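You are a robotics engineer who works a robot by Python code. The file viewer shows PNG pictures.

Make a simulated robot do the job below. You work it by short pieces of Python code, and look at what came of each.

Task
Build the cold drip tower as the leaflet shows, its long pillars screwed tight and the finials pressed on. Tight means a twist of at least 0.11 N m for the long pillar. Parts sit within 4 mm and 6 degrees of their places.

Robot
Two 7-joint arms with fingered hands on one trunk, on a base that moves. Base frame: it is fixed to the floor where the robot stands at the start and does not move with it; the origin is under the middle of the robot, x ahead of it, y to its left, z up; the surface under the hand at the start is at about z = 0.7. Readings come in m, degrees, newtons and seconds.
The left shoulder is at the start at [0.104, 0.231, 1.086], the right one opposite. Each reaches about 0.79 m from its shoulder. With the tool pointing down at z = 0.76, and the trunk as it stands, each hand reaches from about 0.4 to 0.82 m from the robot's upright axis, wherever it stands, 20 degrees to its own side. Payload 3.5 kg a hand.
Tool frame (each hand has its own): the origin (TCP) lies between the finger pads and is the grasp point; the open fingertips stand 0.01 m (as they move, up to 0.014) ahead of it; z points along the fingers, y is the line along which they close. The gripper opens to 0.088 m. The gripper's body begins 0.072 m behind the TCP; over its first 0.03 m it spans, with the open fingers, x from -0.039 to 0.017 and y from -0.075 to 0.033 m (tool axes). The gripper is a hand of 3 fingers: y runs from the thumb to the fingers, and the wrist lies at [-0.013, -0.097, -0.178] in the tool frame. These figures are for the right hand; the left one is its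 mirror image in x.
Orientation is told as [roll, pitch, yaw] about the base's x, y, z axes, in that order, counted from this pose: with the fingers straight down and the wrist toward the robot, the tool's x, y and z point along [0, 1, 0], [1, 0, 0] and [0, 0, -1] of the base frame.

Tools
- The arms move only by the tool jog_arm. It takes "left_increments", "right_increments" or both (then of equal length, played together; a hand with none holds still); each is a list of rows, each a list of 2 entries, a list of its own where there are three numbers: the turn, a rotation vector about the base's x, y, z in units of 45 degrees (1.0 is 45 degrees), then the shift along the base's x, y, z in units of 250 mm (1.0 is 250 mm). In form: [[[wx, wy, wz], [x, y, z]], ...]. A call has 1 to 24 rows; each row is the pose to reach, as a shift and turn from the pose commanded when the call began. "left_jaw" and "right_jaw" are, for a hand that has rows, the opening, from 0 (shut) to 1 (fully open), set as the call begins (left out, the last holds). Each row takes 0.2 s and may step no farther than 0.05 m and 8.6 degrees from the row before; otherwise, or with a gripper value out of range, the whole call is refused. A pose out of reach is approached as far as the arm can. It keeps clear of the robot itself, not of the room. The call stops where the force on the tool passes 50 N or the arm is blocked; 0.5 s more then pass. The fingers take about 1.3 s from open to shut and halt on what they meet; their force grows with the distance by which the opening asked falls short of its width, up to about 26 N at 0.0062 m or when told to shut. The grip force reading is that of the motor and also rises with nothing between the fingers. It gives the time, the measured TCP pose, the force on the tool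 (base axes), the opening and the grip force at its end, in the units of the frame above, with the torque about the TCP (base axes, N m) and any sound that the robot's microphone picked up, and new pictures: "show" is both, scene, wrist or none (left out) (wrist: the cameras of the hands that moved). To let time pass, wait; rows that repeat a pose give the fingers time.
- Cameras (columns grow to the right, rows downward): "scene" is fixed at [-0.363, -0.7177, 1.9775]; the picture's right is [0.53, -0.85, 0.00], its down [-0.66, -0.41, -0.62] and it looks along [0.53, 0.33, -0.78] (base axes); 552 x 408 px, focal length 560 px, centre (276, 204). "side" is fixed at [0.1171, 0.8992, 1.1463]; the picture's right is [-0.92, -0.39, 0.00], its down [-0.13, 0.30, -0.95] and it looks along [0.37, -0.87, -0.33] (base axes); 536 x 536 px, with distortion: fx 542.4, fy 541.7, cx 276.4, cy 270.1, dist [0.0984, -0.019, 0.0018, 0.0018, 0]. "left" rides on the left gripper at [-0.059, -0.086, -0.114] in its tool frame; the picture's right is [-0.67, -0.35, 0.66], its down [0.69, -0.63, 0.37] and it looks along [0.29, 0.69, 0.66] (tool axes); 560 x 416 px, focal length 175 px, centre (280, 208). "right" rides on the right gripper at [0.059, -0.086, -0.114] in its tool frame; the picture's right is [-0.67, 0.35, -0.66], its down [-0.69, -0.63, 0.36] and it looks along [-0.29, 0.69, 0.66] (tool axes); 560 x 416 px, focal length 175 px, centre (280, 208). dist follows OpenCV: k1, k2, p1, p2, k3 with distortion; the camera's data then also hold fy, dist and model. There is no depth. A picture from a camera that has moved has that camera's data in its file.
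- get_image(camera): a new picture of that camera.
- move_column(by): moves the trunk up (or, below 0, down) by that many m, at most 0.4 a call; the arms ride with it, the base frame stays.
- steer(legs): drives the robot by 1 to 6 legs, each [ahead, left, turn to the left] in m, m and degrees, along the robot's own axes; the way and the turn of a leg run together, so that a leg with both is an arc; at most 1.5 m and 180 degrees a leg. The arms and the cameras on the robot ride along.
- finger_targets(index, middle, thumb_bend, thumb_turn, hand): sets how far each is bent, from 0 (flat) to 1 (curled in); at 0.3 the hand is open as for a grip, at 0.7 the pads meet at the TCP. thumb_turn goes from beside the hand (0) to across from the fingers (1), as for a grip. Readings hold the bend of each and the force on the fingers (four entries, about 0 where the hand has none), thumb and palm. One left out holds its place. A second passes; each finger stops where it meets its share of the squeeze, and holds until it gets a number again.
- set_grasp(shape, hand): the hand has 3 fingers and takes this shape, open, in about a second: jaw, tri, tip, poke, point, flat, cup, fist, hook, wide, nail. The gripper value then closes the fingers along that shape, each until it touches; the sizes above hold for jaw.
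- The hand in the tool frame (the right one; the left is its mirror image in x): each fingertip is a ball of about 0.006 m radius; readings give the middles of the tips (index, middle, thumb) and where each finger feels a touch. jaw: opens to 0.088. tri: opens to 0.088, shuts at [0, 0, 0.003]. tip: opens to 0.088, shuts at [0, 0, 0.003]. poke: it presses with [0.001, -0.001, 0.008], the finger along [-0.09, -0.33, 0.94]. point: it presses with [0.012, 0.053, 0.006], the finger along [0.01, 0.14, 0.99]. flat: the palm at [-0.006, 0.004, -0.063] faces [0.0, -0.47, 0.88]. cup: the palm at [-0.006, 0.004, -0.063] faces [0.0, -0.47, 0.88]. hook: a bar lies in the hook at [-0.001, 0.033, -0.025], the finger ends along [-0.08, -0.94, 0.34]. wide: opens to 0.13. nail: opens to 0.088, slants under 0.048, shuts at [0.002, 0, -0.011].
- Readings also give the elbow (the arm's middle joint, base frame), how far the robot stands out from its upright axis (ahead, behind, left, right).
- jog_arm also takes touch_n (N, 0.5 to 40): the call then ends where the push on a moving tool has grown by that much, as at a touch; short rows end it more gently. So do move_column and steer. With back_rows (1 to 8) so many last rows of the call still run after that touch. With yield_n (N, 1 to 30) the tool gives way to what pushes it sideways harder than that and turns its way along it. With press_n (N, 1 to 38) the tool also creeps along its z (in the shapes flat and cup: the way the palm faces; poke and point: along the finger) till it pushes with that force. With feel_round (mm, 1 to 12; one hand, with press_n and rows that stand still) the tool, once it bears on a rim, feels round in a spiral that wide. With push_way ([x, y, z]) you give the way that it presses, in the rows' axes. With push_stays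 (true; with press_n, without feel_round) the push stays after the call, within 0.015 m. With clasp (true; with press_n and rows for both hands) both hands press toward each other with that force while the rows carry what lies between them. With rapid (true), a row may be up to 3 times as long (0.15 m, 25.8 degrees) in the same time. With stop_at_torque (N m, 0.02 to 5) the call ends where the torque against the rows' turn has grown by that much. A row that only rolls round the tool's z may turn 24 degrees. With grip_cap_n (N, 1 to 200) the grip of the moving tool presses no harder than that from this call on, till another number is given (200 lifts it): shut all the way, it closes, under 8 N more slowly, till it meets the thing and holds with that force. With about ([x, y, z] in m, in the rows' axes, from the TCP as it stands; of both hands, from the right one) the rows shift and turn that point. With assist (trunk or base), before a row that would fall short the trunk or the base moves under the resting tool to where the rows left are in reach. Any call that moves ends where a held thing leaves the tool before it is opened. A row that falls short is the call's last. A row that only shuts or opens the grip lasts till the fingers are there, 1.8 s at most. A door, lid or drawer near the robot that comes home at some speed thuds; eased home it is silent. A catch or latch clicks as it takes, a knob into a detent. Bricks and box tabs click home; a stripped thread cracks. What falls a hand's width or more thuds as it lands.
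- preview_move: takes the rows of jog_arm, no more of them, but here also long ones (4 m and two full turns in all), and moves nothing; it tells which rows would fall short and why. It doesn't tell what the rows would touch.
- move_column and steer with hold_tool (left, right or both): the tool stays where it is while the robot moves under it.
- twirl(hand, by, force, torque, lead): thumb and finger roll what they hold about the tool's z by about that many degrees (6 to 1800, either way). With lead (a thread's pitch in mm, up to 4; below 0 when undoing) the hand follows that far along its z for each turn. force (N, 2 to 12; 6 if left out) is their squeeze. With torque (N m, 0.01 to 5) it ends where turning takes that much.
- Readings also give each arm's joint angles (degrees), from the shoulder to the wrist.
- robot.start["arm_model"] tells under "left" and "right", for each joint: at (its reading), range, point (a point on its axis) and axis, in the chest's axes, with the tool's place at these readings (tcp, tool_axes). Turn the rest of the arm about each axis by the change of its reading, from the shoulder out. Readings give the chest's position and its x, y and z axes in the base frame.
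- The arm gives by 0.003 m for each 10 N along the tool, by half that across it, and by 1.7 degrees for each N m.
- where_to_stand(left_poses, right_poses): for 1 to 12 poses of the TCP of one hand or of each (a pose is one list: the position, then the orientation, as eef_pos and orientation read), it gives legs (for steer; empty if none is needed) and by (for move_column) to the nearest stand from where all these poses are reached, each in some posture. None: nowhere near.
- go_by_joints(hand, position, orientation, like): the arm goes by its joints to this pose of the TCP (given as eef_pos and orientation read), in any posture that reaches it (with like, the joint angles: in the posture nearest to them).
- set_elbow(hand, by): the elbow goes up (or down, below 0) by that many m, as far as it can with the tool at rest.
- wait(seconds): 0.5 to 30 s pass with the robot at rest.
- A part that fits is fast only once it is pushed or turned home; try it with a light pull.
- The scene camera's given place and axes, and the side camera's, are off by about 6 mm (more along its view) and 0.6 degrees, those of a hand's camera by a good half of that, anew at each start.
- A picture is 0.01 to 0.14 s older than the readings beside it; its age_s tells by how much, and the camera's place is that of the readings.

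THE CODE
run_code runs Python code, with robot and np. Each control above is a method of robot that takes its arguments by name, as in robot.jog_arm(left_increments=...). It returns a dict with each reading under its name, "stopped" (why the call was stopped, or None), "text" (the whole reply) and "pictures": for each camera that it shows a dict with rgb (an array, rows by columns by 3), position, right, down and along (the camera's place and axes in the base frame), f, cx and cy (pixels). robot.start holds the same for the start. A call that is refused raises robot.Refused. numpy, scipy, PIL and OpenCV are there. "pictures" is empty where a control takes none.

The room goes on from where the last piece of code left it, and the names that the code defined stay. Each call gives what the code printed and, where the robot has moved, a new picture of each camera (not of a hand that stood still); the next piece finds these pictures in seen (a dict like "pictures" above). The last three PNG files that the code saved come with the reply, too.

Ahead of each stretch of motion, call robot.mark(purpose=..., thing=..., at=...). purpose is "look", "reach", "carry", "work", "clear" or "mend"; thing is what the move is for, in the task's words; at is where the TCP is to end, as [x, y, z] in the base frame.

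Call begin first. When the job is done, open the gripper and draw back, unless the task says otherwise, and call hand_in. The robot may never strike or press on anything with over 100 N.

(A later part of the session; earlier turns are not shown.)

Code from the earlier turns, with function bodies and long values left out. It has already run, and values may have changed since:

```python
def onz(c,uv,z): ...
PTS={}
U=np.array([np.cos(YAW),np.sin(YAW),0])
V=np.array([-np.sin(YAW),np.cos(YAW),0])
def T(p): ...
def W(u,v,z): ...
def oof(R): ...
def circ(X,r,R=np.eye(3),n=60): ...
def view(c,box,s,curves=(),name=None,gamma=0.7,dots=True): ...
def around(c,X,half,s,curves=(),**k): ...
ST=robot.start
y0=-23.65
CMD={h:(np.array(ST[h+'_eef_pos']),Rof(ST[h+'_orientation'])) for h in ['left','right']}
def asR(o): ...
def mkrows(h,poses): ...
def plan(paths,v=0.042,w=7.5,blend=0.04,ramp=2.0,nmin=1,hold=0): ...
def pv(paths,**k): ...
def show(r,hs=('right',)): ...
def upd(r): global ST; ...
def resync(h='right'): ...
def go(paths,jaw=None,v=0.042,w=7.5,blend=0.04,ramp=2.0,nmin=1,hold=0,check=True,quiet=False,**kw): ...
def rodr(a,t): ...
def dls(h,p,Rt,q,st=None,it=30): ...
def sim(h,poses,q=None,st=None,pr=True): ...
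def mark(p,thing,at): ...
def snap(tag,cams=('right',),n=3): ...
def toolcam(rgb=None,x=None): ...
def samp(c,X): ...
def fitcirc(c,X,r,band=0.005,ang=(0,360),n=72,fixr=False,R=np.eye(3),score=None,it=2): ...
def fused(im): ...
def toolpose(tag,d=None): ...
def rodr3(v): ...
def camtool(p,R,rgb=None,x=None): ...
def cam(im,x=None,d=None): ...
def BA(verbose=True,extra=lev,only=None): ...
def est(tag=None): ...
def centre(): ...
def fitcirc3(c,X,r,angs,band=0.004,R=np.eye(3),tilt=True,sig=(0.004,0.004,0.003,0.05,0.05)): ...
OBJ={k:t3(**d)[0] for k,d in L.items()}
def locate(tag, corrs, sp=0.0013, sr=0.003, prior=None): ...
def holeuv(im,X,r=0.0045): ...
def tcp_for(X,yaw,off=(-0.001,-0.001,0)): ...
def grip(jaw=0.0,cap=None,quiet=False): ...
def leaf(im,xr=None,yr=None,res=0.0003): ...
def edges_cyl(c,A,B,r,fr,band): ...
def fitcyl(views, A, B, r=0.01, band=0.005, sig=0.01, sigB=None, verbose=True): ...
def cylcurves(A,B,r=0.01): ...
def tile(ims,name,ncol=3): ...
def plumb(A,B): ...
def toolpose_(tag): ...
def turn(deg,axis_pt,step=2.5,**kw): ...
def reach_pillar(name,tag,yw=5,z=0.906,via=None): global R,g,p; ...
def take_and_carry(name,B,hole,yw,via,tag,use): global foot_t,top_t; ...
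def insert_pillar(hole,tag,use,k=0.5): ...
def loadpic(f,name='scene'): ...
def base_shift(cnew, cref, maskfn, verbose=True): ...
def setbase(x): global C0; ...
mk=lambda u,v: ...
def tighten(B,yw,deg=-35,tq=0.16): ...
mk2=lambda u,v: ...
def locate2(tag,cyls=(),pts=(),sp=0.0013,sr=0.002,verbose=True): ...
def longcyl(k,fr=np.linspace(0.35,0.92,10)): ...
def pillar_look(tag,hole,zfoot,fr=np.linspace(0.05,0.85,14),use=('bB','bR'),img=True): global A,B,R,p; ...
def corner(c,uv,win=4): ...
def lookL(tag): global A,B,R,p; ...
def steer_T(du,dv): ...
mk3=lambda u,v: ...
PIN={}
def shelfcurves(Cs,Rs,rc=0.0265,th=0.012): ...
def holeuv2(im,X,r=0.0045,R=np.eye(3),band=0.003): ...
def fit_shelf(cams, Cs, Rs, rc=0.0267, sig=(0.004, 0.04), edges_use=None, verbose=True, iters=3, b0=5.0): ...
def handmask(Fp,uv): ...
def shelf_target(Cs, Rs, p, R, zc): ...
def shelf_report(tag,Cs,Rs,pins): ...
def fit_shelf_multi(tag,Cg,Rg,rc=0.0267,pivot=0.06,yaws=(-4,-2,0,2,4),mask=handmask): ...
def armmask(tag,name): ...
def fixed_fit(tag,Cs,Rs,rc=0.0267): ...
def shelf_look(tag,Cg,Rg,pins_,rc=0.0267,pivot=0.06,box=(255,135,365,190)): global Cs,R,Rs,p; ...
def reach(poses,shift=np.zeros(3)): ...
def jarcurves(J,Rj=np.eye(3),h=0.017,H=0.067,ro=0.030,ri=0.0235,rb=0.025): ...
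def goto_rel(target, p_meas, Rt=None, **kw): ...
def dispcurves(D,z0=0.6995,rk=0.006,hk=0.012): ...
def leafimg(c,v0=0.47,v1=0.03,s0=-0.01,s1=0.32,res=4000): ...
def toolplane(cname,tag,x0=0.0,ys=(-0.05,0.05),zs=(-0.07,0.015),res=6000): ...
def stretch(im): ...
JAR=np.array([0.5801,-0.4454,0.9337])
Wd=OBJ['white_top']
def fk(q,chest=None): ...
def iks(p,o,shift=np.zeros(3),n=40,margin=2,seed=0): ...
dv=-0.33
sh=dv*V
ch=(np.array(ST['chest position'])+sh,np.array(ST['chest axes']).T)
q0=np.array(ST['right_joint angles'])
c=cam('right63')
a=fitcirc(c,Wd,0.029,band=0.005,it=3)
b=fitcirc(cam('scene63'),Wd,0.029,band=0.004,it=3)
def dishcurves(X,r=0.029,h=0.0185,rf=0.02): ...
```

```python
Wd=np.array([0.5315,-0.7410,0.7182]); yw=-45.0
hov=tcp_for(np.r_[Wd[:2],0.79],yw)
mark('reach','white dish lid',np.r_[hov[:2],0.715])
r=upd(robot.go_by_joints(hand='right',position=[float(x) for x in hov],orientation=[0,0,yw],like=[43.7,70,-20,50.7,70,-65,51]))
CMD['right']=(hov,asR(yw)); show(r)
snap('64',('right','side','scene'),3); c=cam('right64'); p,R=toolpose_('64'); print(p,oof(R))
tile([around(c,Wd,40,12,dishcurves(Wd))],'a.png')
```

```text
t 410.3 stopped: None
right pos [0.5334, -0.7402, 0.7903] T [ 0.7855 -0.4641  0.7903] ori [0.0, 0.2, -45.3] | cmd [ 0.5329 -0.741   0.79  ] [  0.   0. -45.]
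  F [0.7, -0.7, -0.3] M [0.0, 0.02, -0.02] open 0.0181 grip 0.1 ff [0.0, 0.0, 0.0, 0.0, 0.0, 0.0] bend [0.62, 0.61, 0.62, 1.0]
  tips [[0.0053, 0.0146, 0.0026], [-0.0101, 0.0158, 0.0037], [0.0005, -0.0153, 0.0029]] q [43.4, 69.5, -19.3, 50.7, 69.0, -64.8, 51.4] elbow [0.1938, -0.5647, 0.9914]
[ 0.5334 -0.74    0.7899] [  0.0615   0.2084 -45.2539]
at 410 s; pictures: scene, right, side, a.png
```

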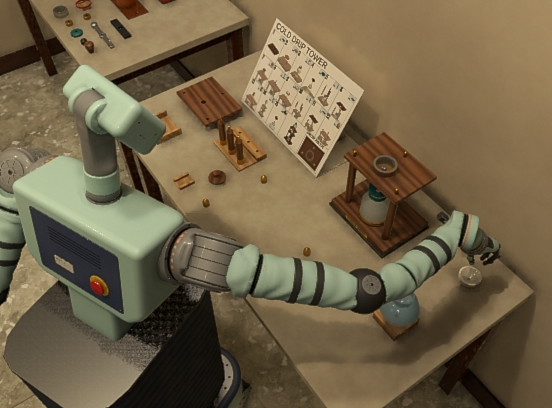

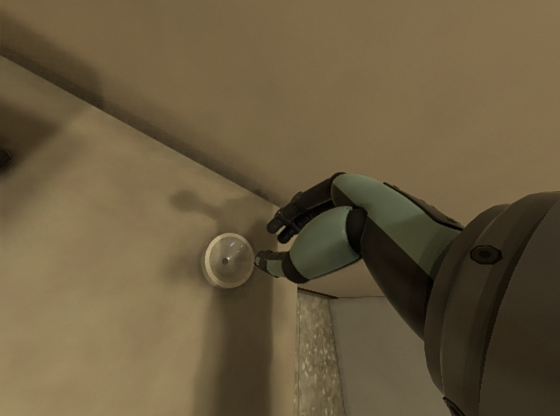

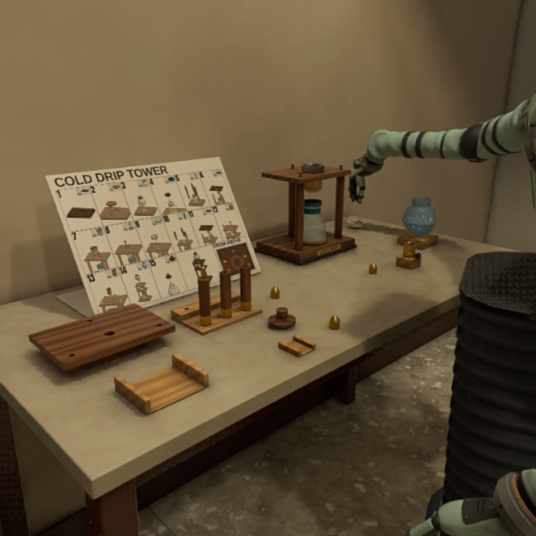

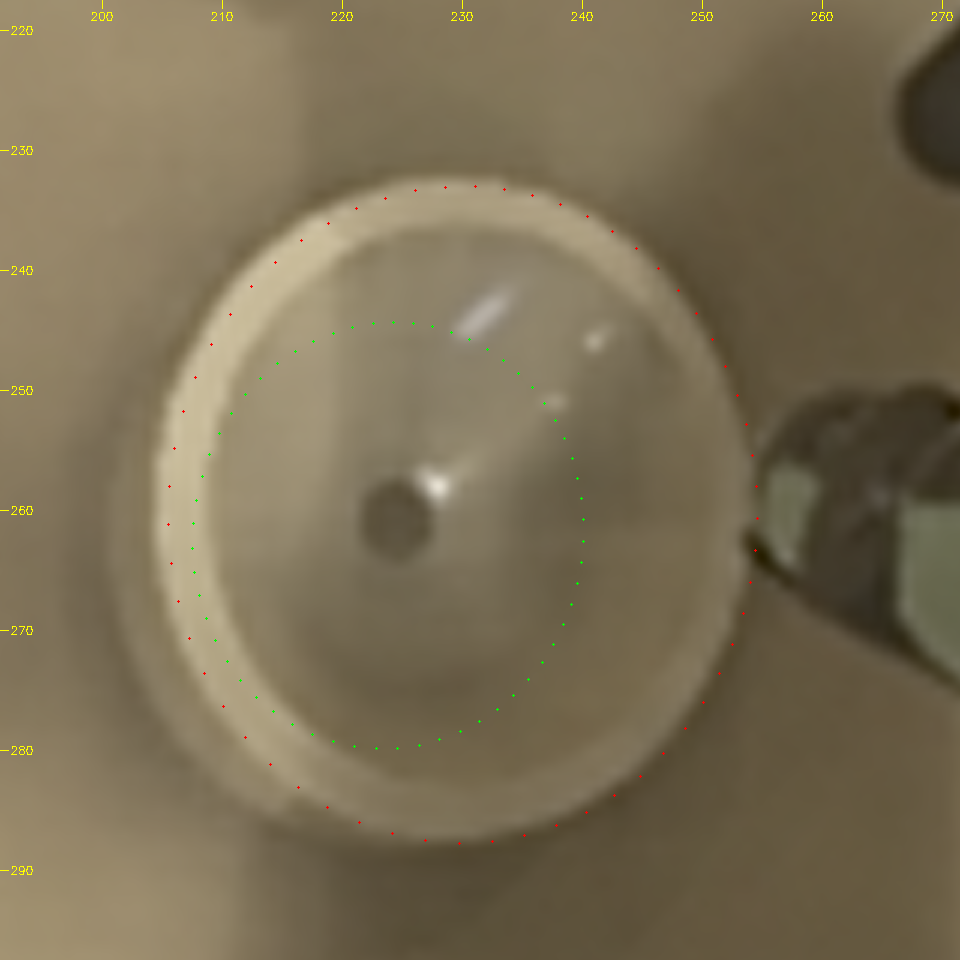

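```python
a=fitcirc(c,Wd,0.0295,band=0.002,ang=(20,290),it=3); print(a[0],a[1],a[3])
Wd=(a[0]*2+Wd)/3
pc,Rc=CMD['right']; pm=(p+np.array(ST['right_eef_pos'])+pc)/3
tg=tcp_for(np.r_[Wd[:2],0.7155],yw,off=(-0.002,-0.001,0)); d=tg-pm; print(tg,d)
mark('reach','white dish lid',tg)
r=go([(pc+d,Rc)],jaw=0.9,v=0.011,quiet=True)
print(r['right_eef_pos'],r['right_wrist_force'],r['right_opening'],r['right_fingertips'],r['stopped'])
snap('65',('right',),3); c=cam('right65'); p,R=toolpose_('65'); 
a=fitcirc(c,Wd,0.0295,band=0.002,ang=(0,170),fixr=True,it=3); print(p,a[0],R.T@(a[0]-p))
tile([around(c,Wd,55,9,[circ(a[0],0.0295),circ(a[0]-[0,0,0.012],0.0295)])],'a.png')
```

```text
[ 0.5321 -0.7401  0.7182] 0.02909120005141647 0.00013391859683127387
[ 0.534  -0.7397  0.7155] [ 0.0008  0.0007 -0.0746]
[0.5346, -0.7393, 0.7161] [-0.5, 0.4, -0.2] 0.0799 [[0.0051, 0.0455, 0.0039], [-0.0084, 0.0456, 0.003], [0.0005, -0.0458, 0.0027]] None
[ 0.5337 -0.7394  0.7159] [ 0.532  -0.741   0.7182] [-0.0023 -0.0001 -0.0023]
at 412 s; pictures: scene, right, side, a.png
```

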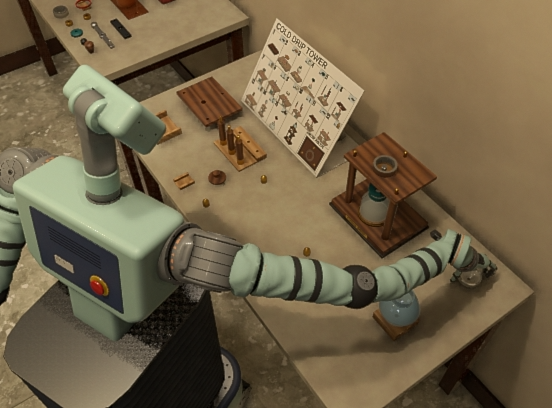

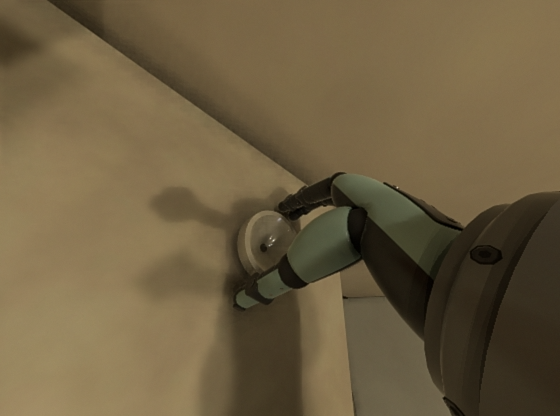

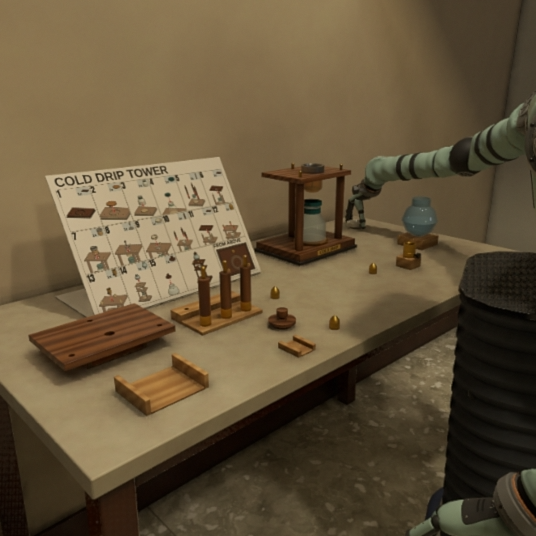

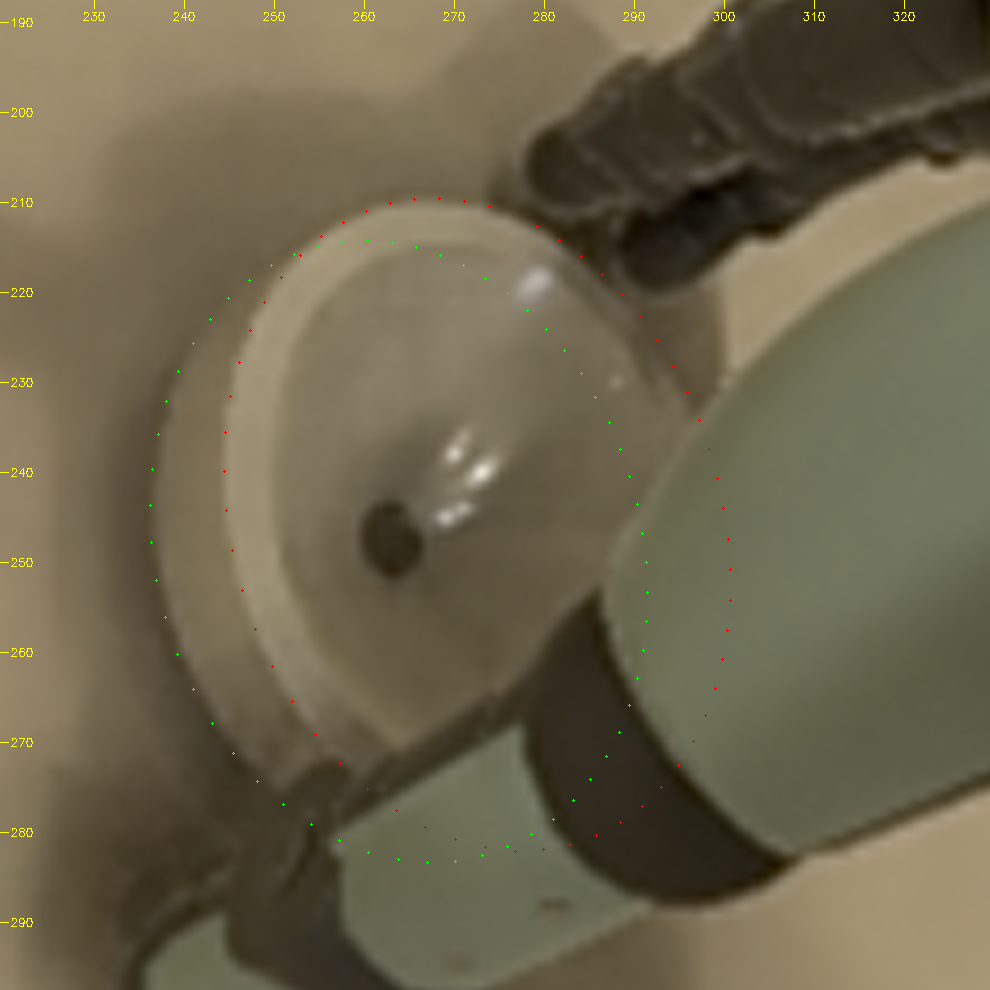

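```python
pc,Rc=CMD['right']
r=go([(pc-[0,0,0.0004],Rc)],jaw=0.0,hold=8,grip_cap_n=11)
snap('66',('right',),3); c=cam('right66'); p,R=toolpose_('66')
a=fitcirc(c,Wd,0.0293,band=0.002,ang=(0,170),fixr=True,it=3); Wt=R.T@(a[0]-p); print(p,a[0],Wt)
yt=-15.0
tg=np.r_[JAR[:2],0.9337+0.0187+0.005]-asR(yt)@Wt; print(tg)
pc,Rc=CMD['right']
wps=[(pc+[-0.005,0.01,0.15],Rc,0.1),(W(0.74,-0.40,0.985),-35,0.08),(tg+[0,0,0.03],yt,0.025),(tg,yt)]
pv({'right':wps},v=0.038)
tile([around(c,Wd,55,9,[circ(a[0],0.0295),circ(a[0]-[0,0,0.012],0.0295)])],'a.png')
```

```text
t 415.4 stopped: None
right pos [0.5351, -0.7393, 0.7157] T [ 0.7867 -0.4626  0.7157] ori [0.0, 0.2, -45.3] | cmd [ 0.5337 -0.7403  0.715 ] [  0.   0. -45.]
  F [-0.8, 0.2, -0.2] M [-0.01, -0.02, -0.03] open 0.0492 grip 10.4 ff [6.4, 3.9, 0.1, 0.1, 10.5, 0.0] bend [0.48, 0.47, 0.48, 0.99]
  tips [[0.0047, 0.031, 0.0033], [-0.0101, 0.031, 0.0034], [0.0, -0.0331, 0.0013]] q [45.0, 61.4, -21.5, 38.5, 63.3, -53.0, 44.2] elbow [0.2101, -0.543, 0.9628]
  > left_mean force: [-0.05, 0.05, 0.0]
  > right_mean force: [-0.16, 0.13, -0.05]
  > right_touch: [[0.005, 0.027, 0.0029], [-0.0079, 0.0258, 0.0031], [0.0004, -0.0295, 0.0024]]
  > right joints allow a turn about the tool's z of: [30.0, -20.0]
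[ 0.5342 -0.7393  0.7155] [ 0.5327 -0.7406  0.7182] [-0.002  -0.0002 -0.0027]
[ 0.5808 -0.4435  0.9547]
16 rows: every row is in reach
right fingertips at the last pose, as now bent (base frame): [[0.612, -0.447, 0.952], [0.608, -0.461, 0.952], [0.549, -0.435, 0.953]]
at 415 s; pictures: scene, right, side, a.png
```

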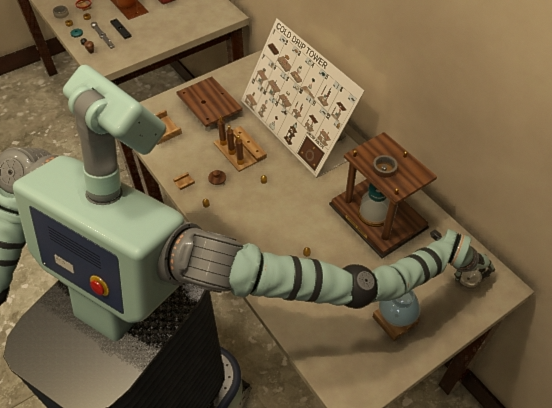

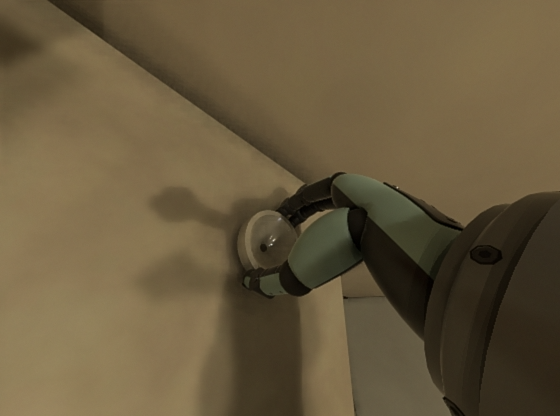

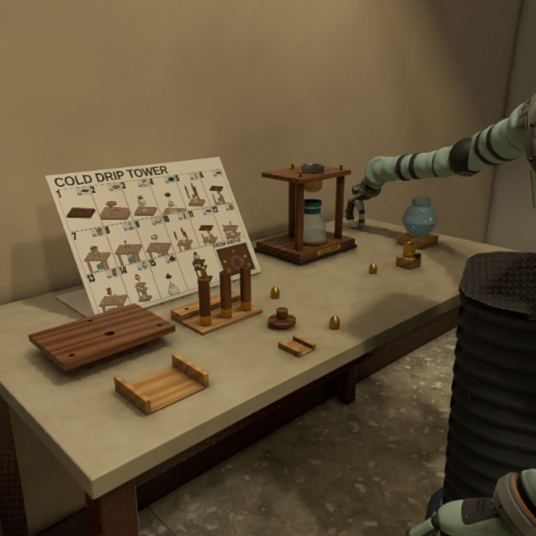

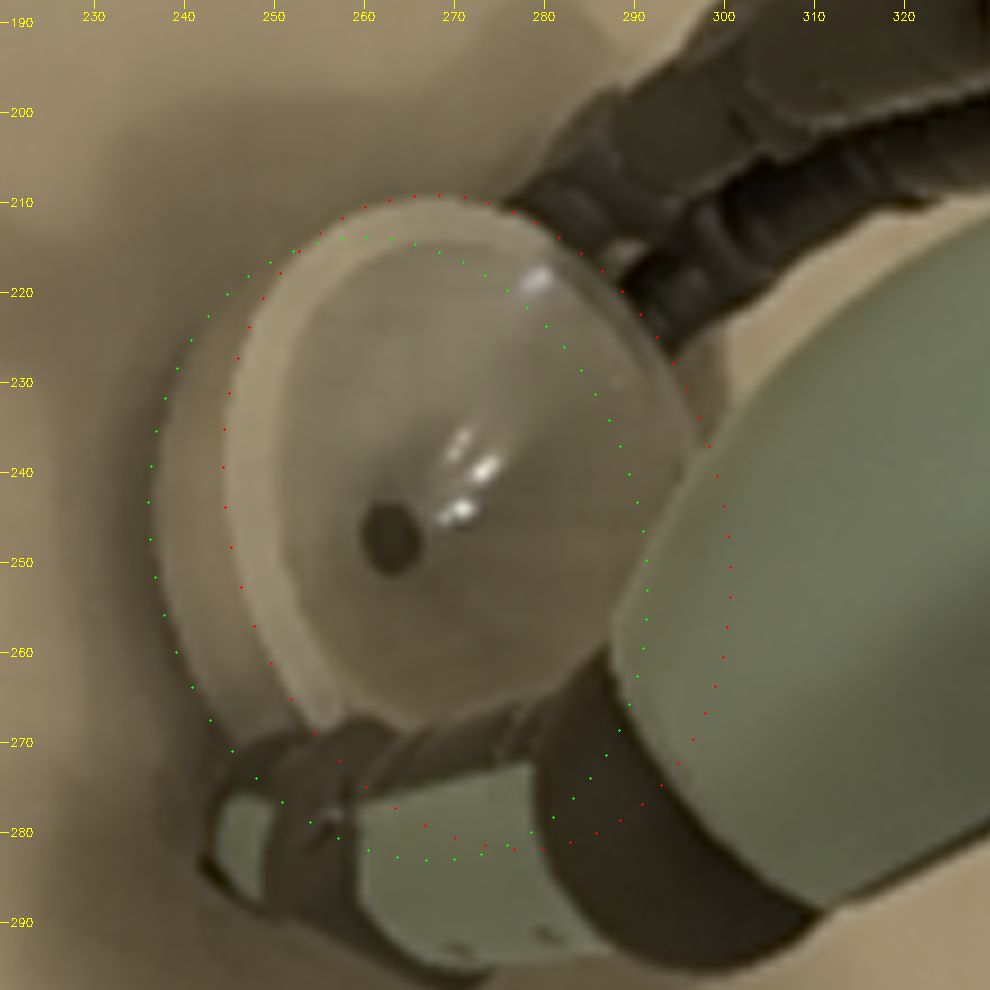

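```python
mark('carry','white dish lid',tg-[0,0,0.011])
r=go(wps,v=0.038)
snap('67',('right','side','scene'),3); c=cam('right67'); p,R=toolpose_('67'); Ww=p+R@Wt; print(p,oof(R),Ww)
a=fitcirc(c,Ww,0.0293,band=0.002,ang=(20,200),fixr=True,it=3); print(a[0],a[3])
cv=[circ(Ww,0.0293),circ(Ww-[0,0,0.0187],0.022),circ(JAR,0.03),circ(JAR-[0,0,0.018],0.03)]
tile([around(c,Ww-[0,0,0.01],55,8,cv),around(cam('side67'),Ww-[0,0,0.01],25,18,cv)],'a.png')
```

```text
t 419.7 stopped: None
right pos [0.5805, -0.4446, 0.9556] T [ 0.7101 -0.1744  0.9556] ori [0.1, 0.0, -15.0] | cmd [ 0.5808 -0.4435  0.9547] [  0.   0. -15.]
  F [0.1, -0.4, -1.0] M [-0.02, 0.01, 0.0] open 0.05 grip 11.1 ff [6.6, 4.7, 0.1, 0.1, 10.2, 0.0] bend [0.48, 0.47, 0.47, 1.0]
  tips [[0.0043, 0.0309, 0.003], [-0.0091, 0.0304, 0.0037], [-0.0001, -0.0328, 0.0023]] q [61.4, 69.4, -25.0, 93.9, 86.8, -101.8, 74.5] elbow [0.2364, -0.5487, 1.0356]
  > right_touch: [[0.0038, 0.0264, 0.0034], [-0.0082, 0.0281, 0.0029], [0.0006, -0.0291, 0.0016]]
  > right joints allow a turn about the tool's z of: [70.0, -110.0]
[ 0.5809 -0.4446  0.9543] [  0.1702   0.0653 -14.9352] [ 0.5802 -0.4465  0.957 ]
[ 0.5801 -0.4467  0.957 ] 0.00019800982761000556
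at 420 s; pictures: scene, right, side, a.png
```

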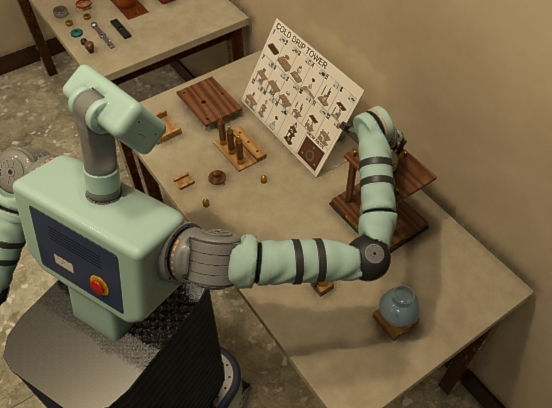

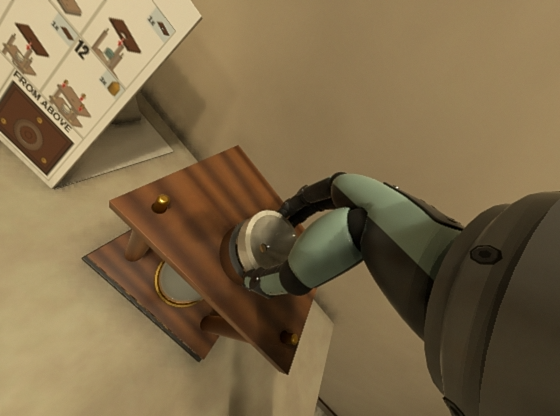

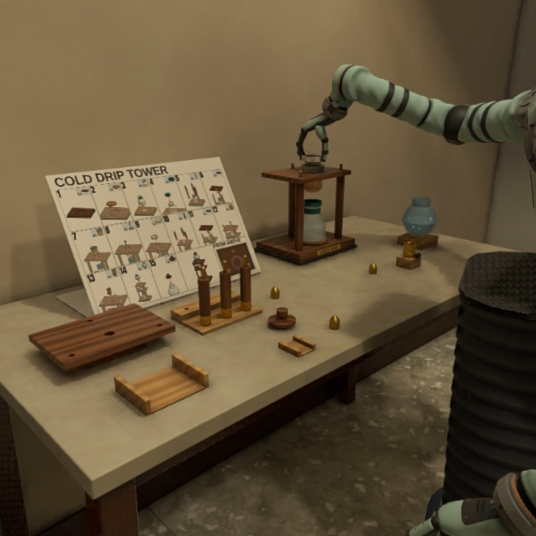

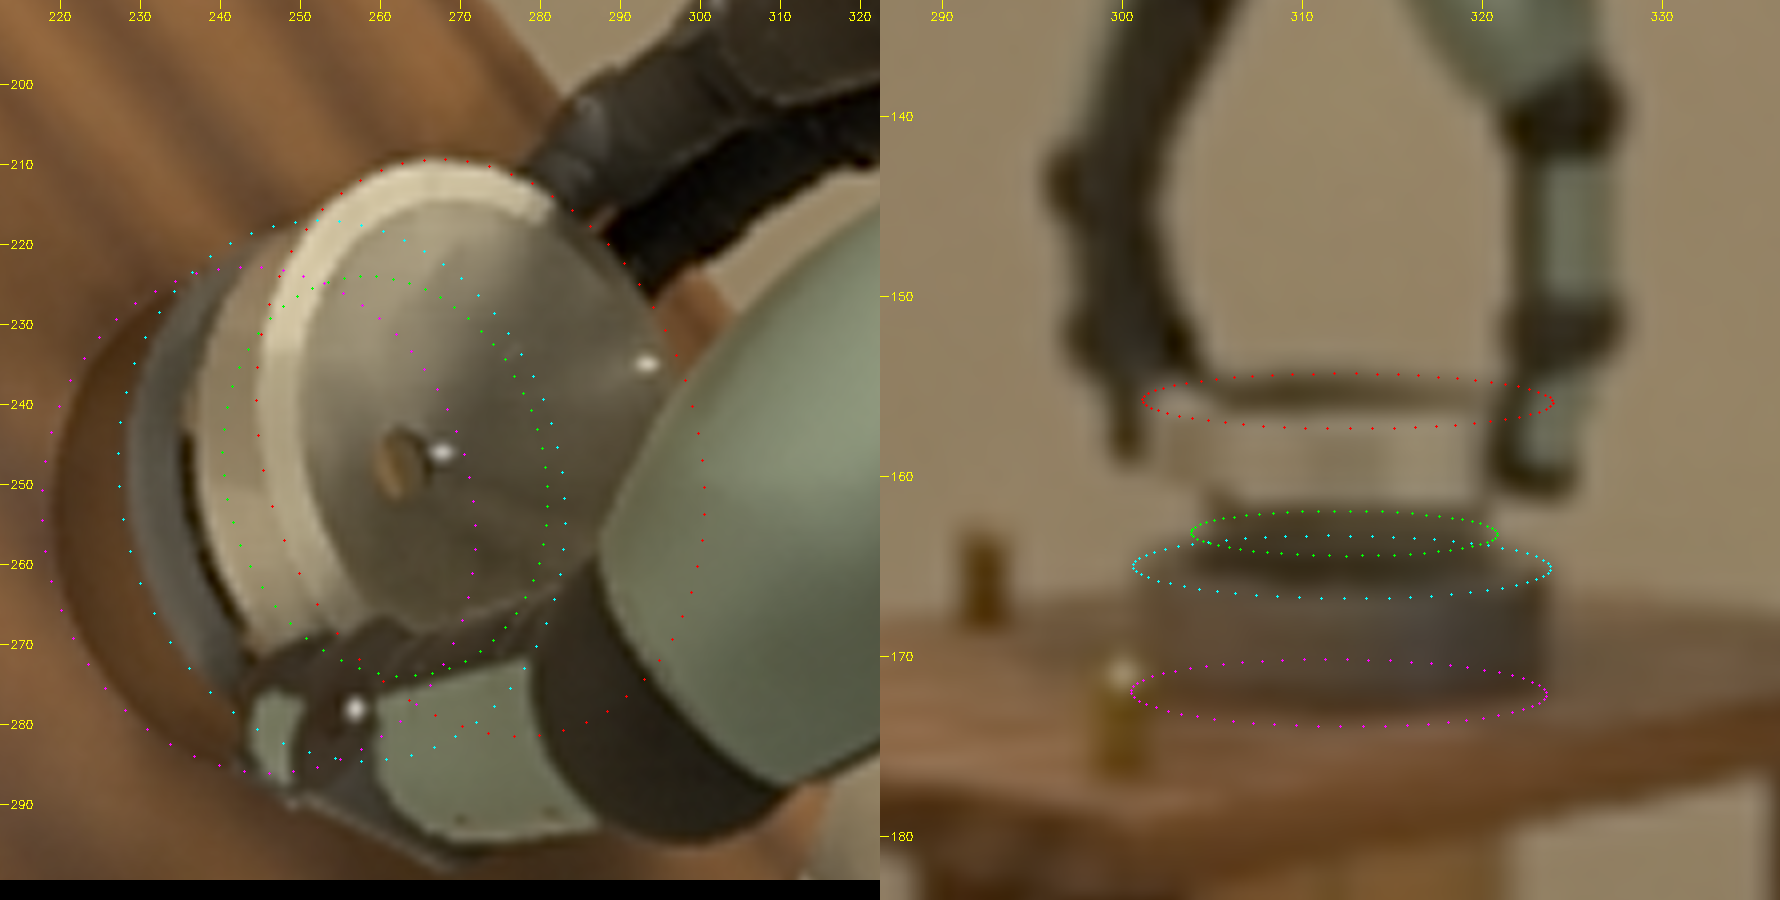

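```python
pc,Rc=CMD['right']
d=np.array([0.0004,0.0005,0])
mark('carry','white dish lid',pc+d-[0,0,0.011])
r=go([(pc+d-[0,0,0.002],Rc,0.001),(pc+d-[0,0,0.016],Rc)],v=0.003,touch_n=3.8)
snap('68',('right','side','scene'),3); c=cam('right68'); p,R=toolpose_('68'); Ww=p+R@Wt; print(p,oof(R),Ww)
cv=[circ(Ww,0.0293),circ(Ww-[0,0,0.012],0.0293),circ(JAR,0.03),circ(JAR-[0,0,0.018],0.03)]
tile([around(c,Ww-[0,0,0.01],55,8,cv),around(cam('side68'),Ww-[0,0,0.01],25,18,cv)],'a.png')
```

```text
t 421.7 stopped: stopped in row 8 (right hand): the force on the tool changed by as much as was asked; the commanded pose now lies on the row's line, as far along as the tool got
right pos [0.5802, -0.4426, 0.9432] T [ 0.709  -0.1727  0.9432] ori [0.1, -0.1, -15.0] | cmd [ 0.5802 -0.4426  0.9432] [  0.1  -0.1 -15. ]
  F [-0.4, -0.6, 1.1] M [0.01, -0.06, -0.01] open 0.0503 grip 10.7 ff [6.4, 5.6, 0.1, 0.1, 9.8, 0.0] bend [0.47, 0.47, 0.48, 1.0]
  tips [[0.0049, 0.0309, 0.0049], [-0.0091, 0.0304, 0.0037], [-0.0004, -0.032, 0.0015]] q [60.0, 69.0, -25.3, 94.4, 85.1, -100.3, 74.5] elbow [0.2367, -0.5482, 1.0292]
  > right_touch: [[0.0041, 0.0276, 0.0033], [-0.0073, 0.0273, 0.0036], [0.0001, -0.0285, 0.002]]
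  > right joints allow a turn about the tool's z of: [70.0, -110.0]
  > stopped in row 8 (right hand): the force on the tool changed by as much as was asked; the commanded pose now lies on the row's line, as far along as the tool got
[ 0.581  -0.4426  0.9429] [  0.178   -0.079  -14.9577] [ 0.5803 -0.4445  0.9456]
at 422 s; pictures: scene, right, side, a.png
```

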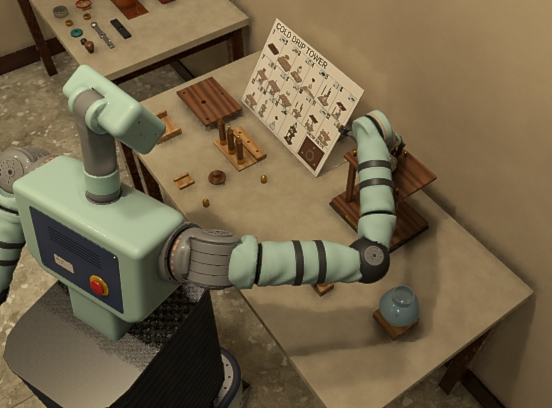

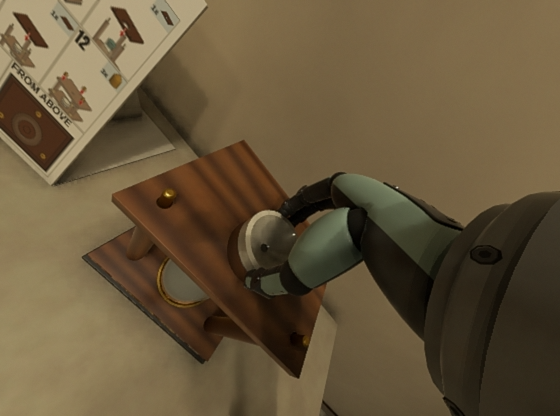

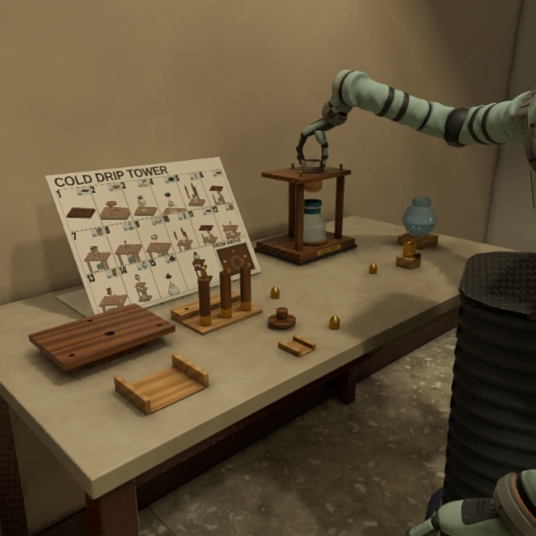

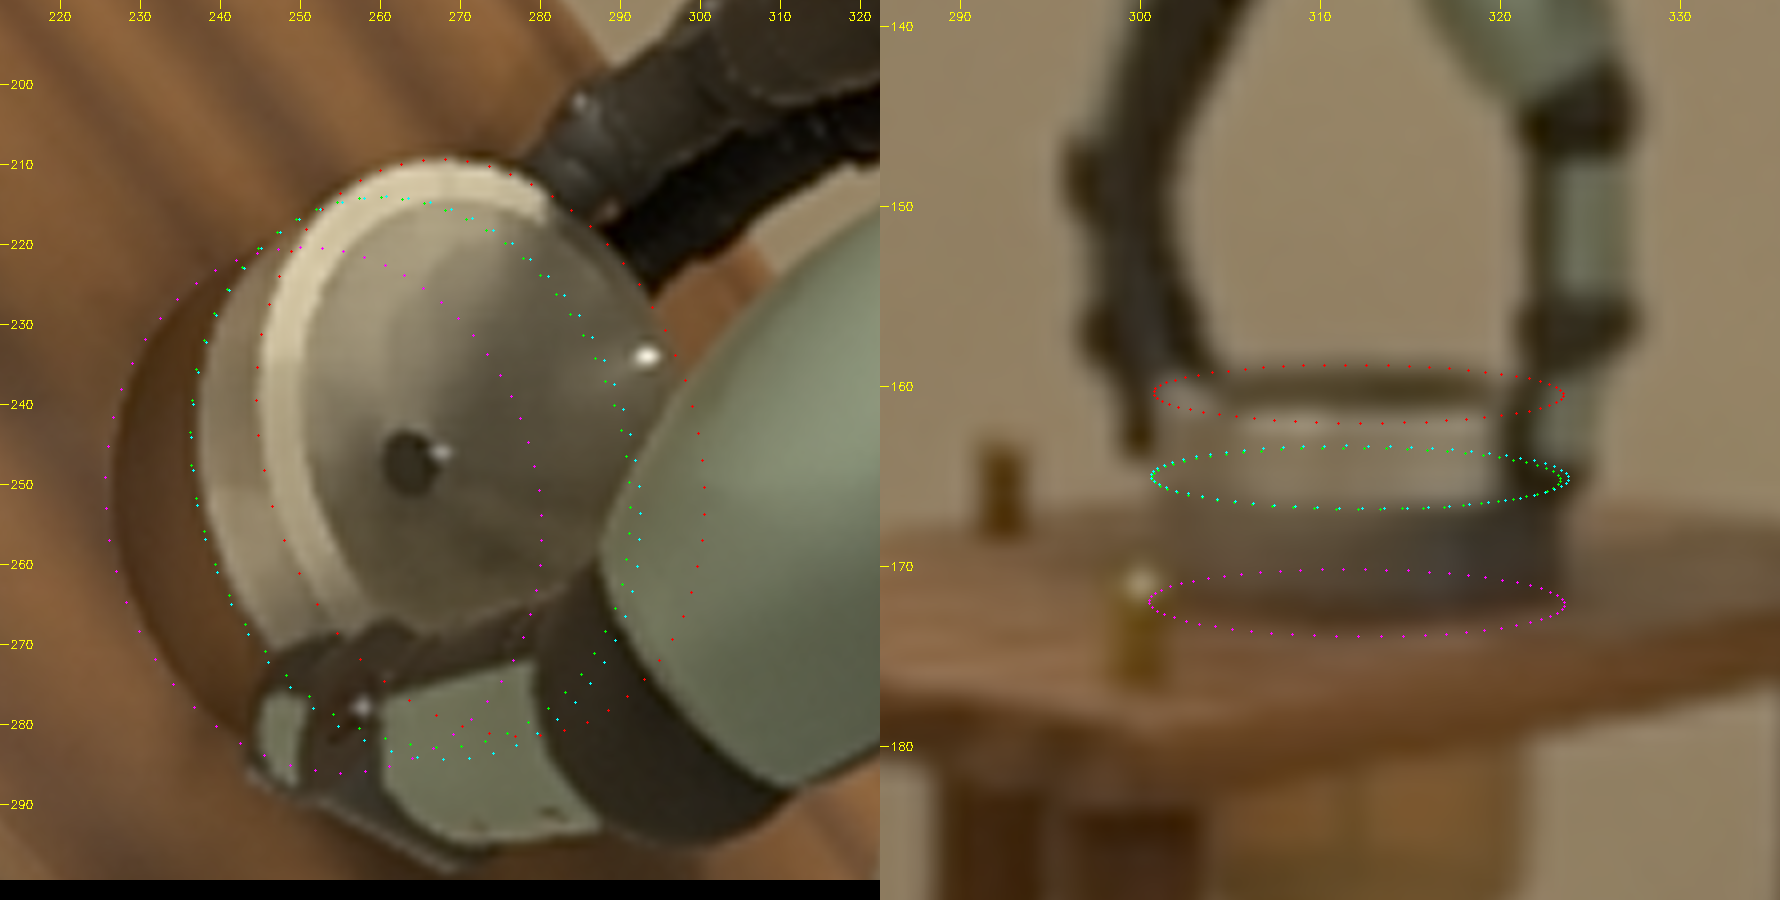

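```python
DISH=Ww.copy()
cur=T(np.r_[ST['robot x, y, heading'][:2],0]); print(cur)
SP=[PTS['short1'],PTS['short2'],PTS['short3']]; print([T(x) for x in SP])
def res(t): return (t.split('fall short:')[1].split(';')[0]+t.split(';')[1][:18]) if 'fall short' in t else 'ok'
pc,Rc=CMD['right']
for st in (0.20,0.24):
    sh=(st-cur[1])*V
    for ys in (-24,0,20,40):
        s=f'stand {st} yaw {ys}: '
        for X,k in zip(SP,('bB','bR','bL')):
            t=reach([(pc+sh+[0,0,0.05],-15),(np.r_[X[:2],0.95],ys),(np.r_[X[:2],0.785],ys),(np.r_[X[:2],1.03],ys),(np.r_[PIN[k][:2],1.03],-24),(np.r_[PIN[k][:2],0.99],-24)],sh)
            s+=res(t)+' | '
        print(s)
    t=reach([(pc+sh+[0,0,0.05],-15),(W(0.55,0.3,1.0),y0),(W(0.602,0.4976,0.80),y0),(W(0.602,0.4976,0.73),y0),(W(0.58,0.45,1.0),y0),(W(0.76,-0.175,1.07),y0),(W(0.76,-0.175,1.015),y0)],sh); print('top shelf',res(t))
```

```text
[-0.0059 -0.0765  0.    ]
[array([0.517 , 0.3211, 0.8192]), array([0.5169, 0.2716, 0.8193]), array([0.5169, 0.2218, 0.8193])]
stand 0.2 yaw -24: ok | ok | ok | 
stand 0.2 yaw 0: ok | ok | ok | 
stand 0.2 yaw 20: ok | ok | ok | 
stand 0.2 yaw 40: ok | ok | ok | 
top shelf ok
stand 0.24 yaw -24: ok | ok | ok | 
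stand 0.24 yaw 0: ok | ok | ok | 
stand 0.24 yaw 20: ok | ok | ok | 
stand 0.24 yaw 40: ok | ok | ok | 
top shelf ok
at 422 s; pictures: scene, side
```

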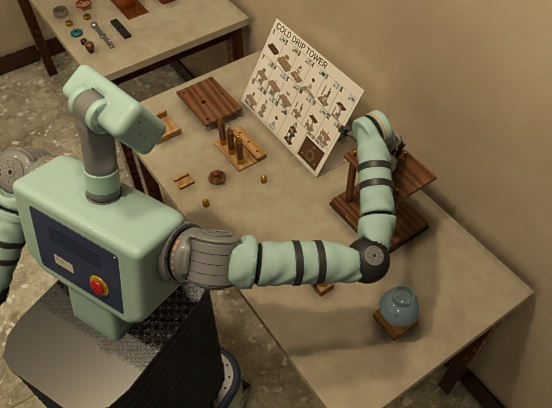

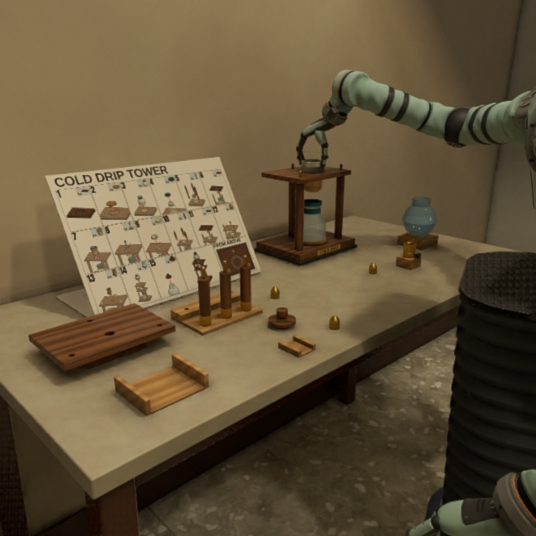

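```python
for st,du in ((0.17,0),(0.20,0),(0.20,-0.03)):
    sh=(st-cur[1])*V+du*U; print('stand',st,du)
    t=reach([(pc+sh+[0,0,0.05],-15),(W(0.55,0.3,1.0),y0),(W(0.602,0.4976,0.80),y0),(W(0.602,0.4976,0.73),y0),(W(0.58,0.45,1.0),y0),(W(0.76,-0.175,1.07),y0),(W(0.76,-0.175,1.015),y0)],sh); print(' top shelf',res(t))
    for name,z,zt in (('fin1',0.712,1.04),('fin2',0.712,1.04),('fin3',0.712,1.04),('valve_top',0.75,1.06),('globe_top',0.825,1.2),('woodlid_top',0.725,1.23)):
        X=OBJ[name]; s=' '+name+': '
        for ys in (-60,-24,0,30,60,80,100):
            t=reach([(pc+sh+[0,0,0.05],-15),(np.r_[X[:2],0.95],ys),(np.r_[X[:2],z],ys),(np.r_[X[:2],0.95],ys),(W(0.6,-0.15,zt+0.03),-24),(np.r_[JAR[:2],zt],-24)],sh)
            s+=f" {ys}:{'X'+t.split('fall short: row')[1].split('(')[0] if 'fall short' in t else 'ok'}"
        print(s)
```

```text
stand 0.17 0
 top shelf  row 3, 4 (row 3: the arm is stretched short by 0.009 m 
 fin1:  -60:X 3, 4  -24:ok 0:ok 30:ok 60:ok 80:ok 100:ok
 fin2:  -60:X 2, 3, 4, 5, 6  -24:X 2, 3, 4, 5  0:X 2, 3, 4, 5  30:X 2, 3, 4, 5  60:X 2, 3, 4, 5  80:X 2, 3, 4, 5  100:ok
 fin3:  -60:ok -24:ok 0:ok 30:ok 60:ok 80:X 3, 4  100:X 2, 3, 4, 5 
 valve_top:  -60:ok -24:ok 0:ok 30:ok 60:X 4  80:X 2, 3, 4, 5  100:X 2, 3, 4, 5 
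 globe_top:  -60:ok -24:ok 0:ok 30:X 2, 3, 4  60:X 2, 3, 4, 5  80:X 2, 3, 4, 5, 6  100:X 2, 3, 4, 5, 6 
 woodlid_top:  -60:X 3, 4  -24:X 3, 4  0:ok 30:ok 60:ok 80:ok 100:ok
stand 0.2 0
 top shelf ok
 fin1:  -60:ok -24:ok 0:ok 30:ok 60:ok 80:ok 100:ok
 fin2:  -60:X 2, 3, 4, 5  -24:X 2, 3, 4, 5  0:X 2, 3, 4, 5  30:X 2, 3, 4, 5  60:X 2, 3, 4, 5  80:X 3  100:ok
 fin3:  -60:ok -24:ok 0:ok 30:ok 60:ok 80:X 2, 4, 5  100:X 2, 3, 4, 5 
 valve_top:  -60:ok -24:ok 0:ok 30:ok 60:X 2, 4  80:X 2, 3, 4, 5  100:X 2, 3, 4, 5 
 globe_top:  -60:ok -24:ok 0:X 3  30:X 2, 3, 4, 5  60:X 2, 3, 4, 5  80:X 2, 3, 4, 5  100:X 2, 3, 4, 5, 6 
 woodlid_top:  -60:X 3, 4  -24:X 2, 3, 4, 5  0:X 2, 3, 4, 5, 6  30:X 2, 3, 4  60:ok 80:ok 100:ok
stand 0.2 -0.03
 top shelf  row 4 (row 4: the arm is stretched short by 0.058 m 
 fin1:  -60:ok -24:ok 0:ok 30:ok 60:ok 80:ok 100:ok
 fin2:  -60:X 2, 3, 4, 5  -24:X 2, 3, 4, 5  0:X 2, 3, 4, 5  30:X 2, 3, 4, 5  60:X 3, 4  80:ok 100:ok
 fin3:  -60:ok -24:ok 0:ok 30:ok 60:ok 80:X 2, 3, 4  100:X 2, 3, 4, 5 
 valve_top:  -60:ok -24:ok 0:ok 30:ok 60:X 3  80:X 2, 3, 4, 5  100:X 2, 3, 4, 5 
 globe_top:  -60:ok -24:ok 0:X 2, 3, 4  30:X 2, 3, 4, 5  60:X 2, 3, 4, 5  80:X 2, 3, 4, 5  100:X 2, 3, 4, 5, 6 
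 woodlid_top:  -60:X 3, 4, 6  -24:X 6  0:X 6  30:X 6  60:X 6  80:X 6  100:X 6
at 422 s; pictures: scene, side
```

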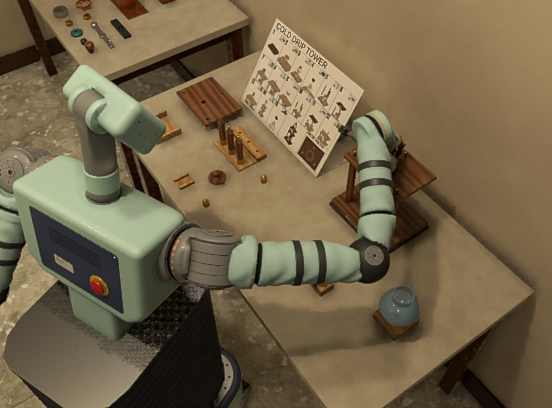

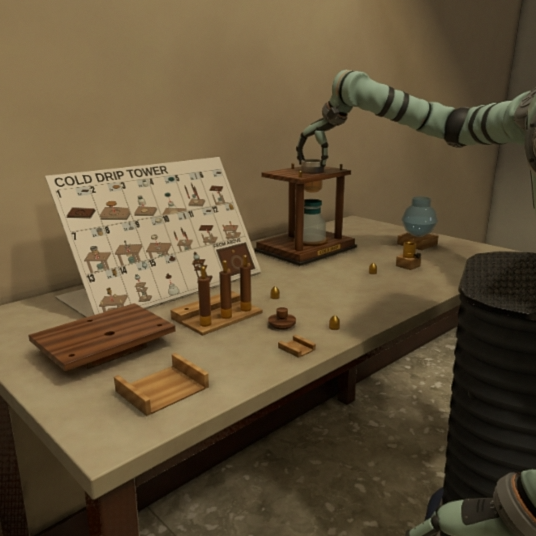

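```python
pc,Rc=CMD['right']; dv=0.212-cur[1]
mark('clear','white dish lid',pc+[0,0,0.05])
r=grip(0.76,quiet=True); print(r['right_opening'],r['right_wrist_force'],r['right_finger forces'])
ys=-15.0
X=SP[2]
mark('reach','short pillar',np.r_[X[:2],0.787])
r=go([(pc+[0,0,0.05],Rc,0.03),(W(0.58,-0.10,0.985),ys,0.05),(np.r_[(X-dv*V)[:2],0.90],ys)],quiet=True)
snap('69',('right','side','scene'),3)
r=steer_T(0.001,dv)
snap('70',('right','side','scene'),3); c=cam('right70')
def spc(X,ls=0.020,L=0.114): return [X[None],circ(X-[0,0,ls],0.01),circ(X-[0,0,L],0.01)]
tile([view(c,(100,180,320,360),5,sum([spc(x) for x in SP],[])),around(cam('scene70'),DISH,50,8,[circ(DISH,0.0293)]+[PIN[k][None] for k in PIN])],'a.png')
```

```text
0.0679 [0.9, 0.2, -1.1] [0.1, 0.0, 0.1, 0.0, 0.0, 0.1]
[0.11664558417367302, 0.2638645228816074, 0.0] [0.0843, 0.1926, -0.1] [-0.      0.2102  0.    ] None
t 427.7 stopped: None
right pos [0.5665, -0.0104, 0.9015] T [0.5231 0.2177 0.9015] ori [0.2, 0.1, -14.9] | cmd [ 0.5666 -0.0109  0.9008] [  0.3   0.1 -14.8]
  F [-0.6, 0.2, 0.2] M [0.01, 0.03, -0.02] open 0.0679 grip 0.0 ff [0.0, 0.0, 0.0, 0.0, 0.0, 0.0] bend [0.4, 0.39, 0.39, 0.99]
  tips [[0.0056, 0.0393, 0.0043], [-0.0103, 0.04, 0.0029], [-0.001, -0.0397, 0.0034]] q [67.6, 65.8, -46.6, 131.8, 92.0, -123.4, 129.2] elbow [0.3824, -0.2688, 1.033]
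at 428 s; pictures: scene, right, left, side, a.png
```

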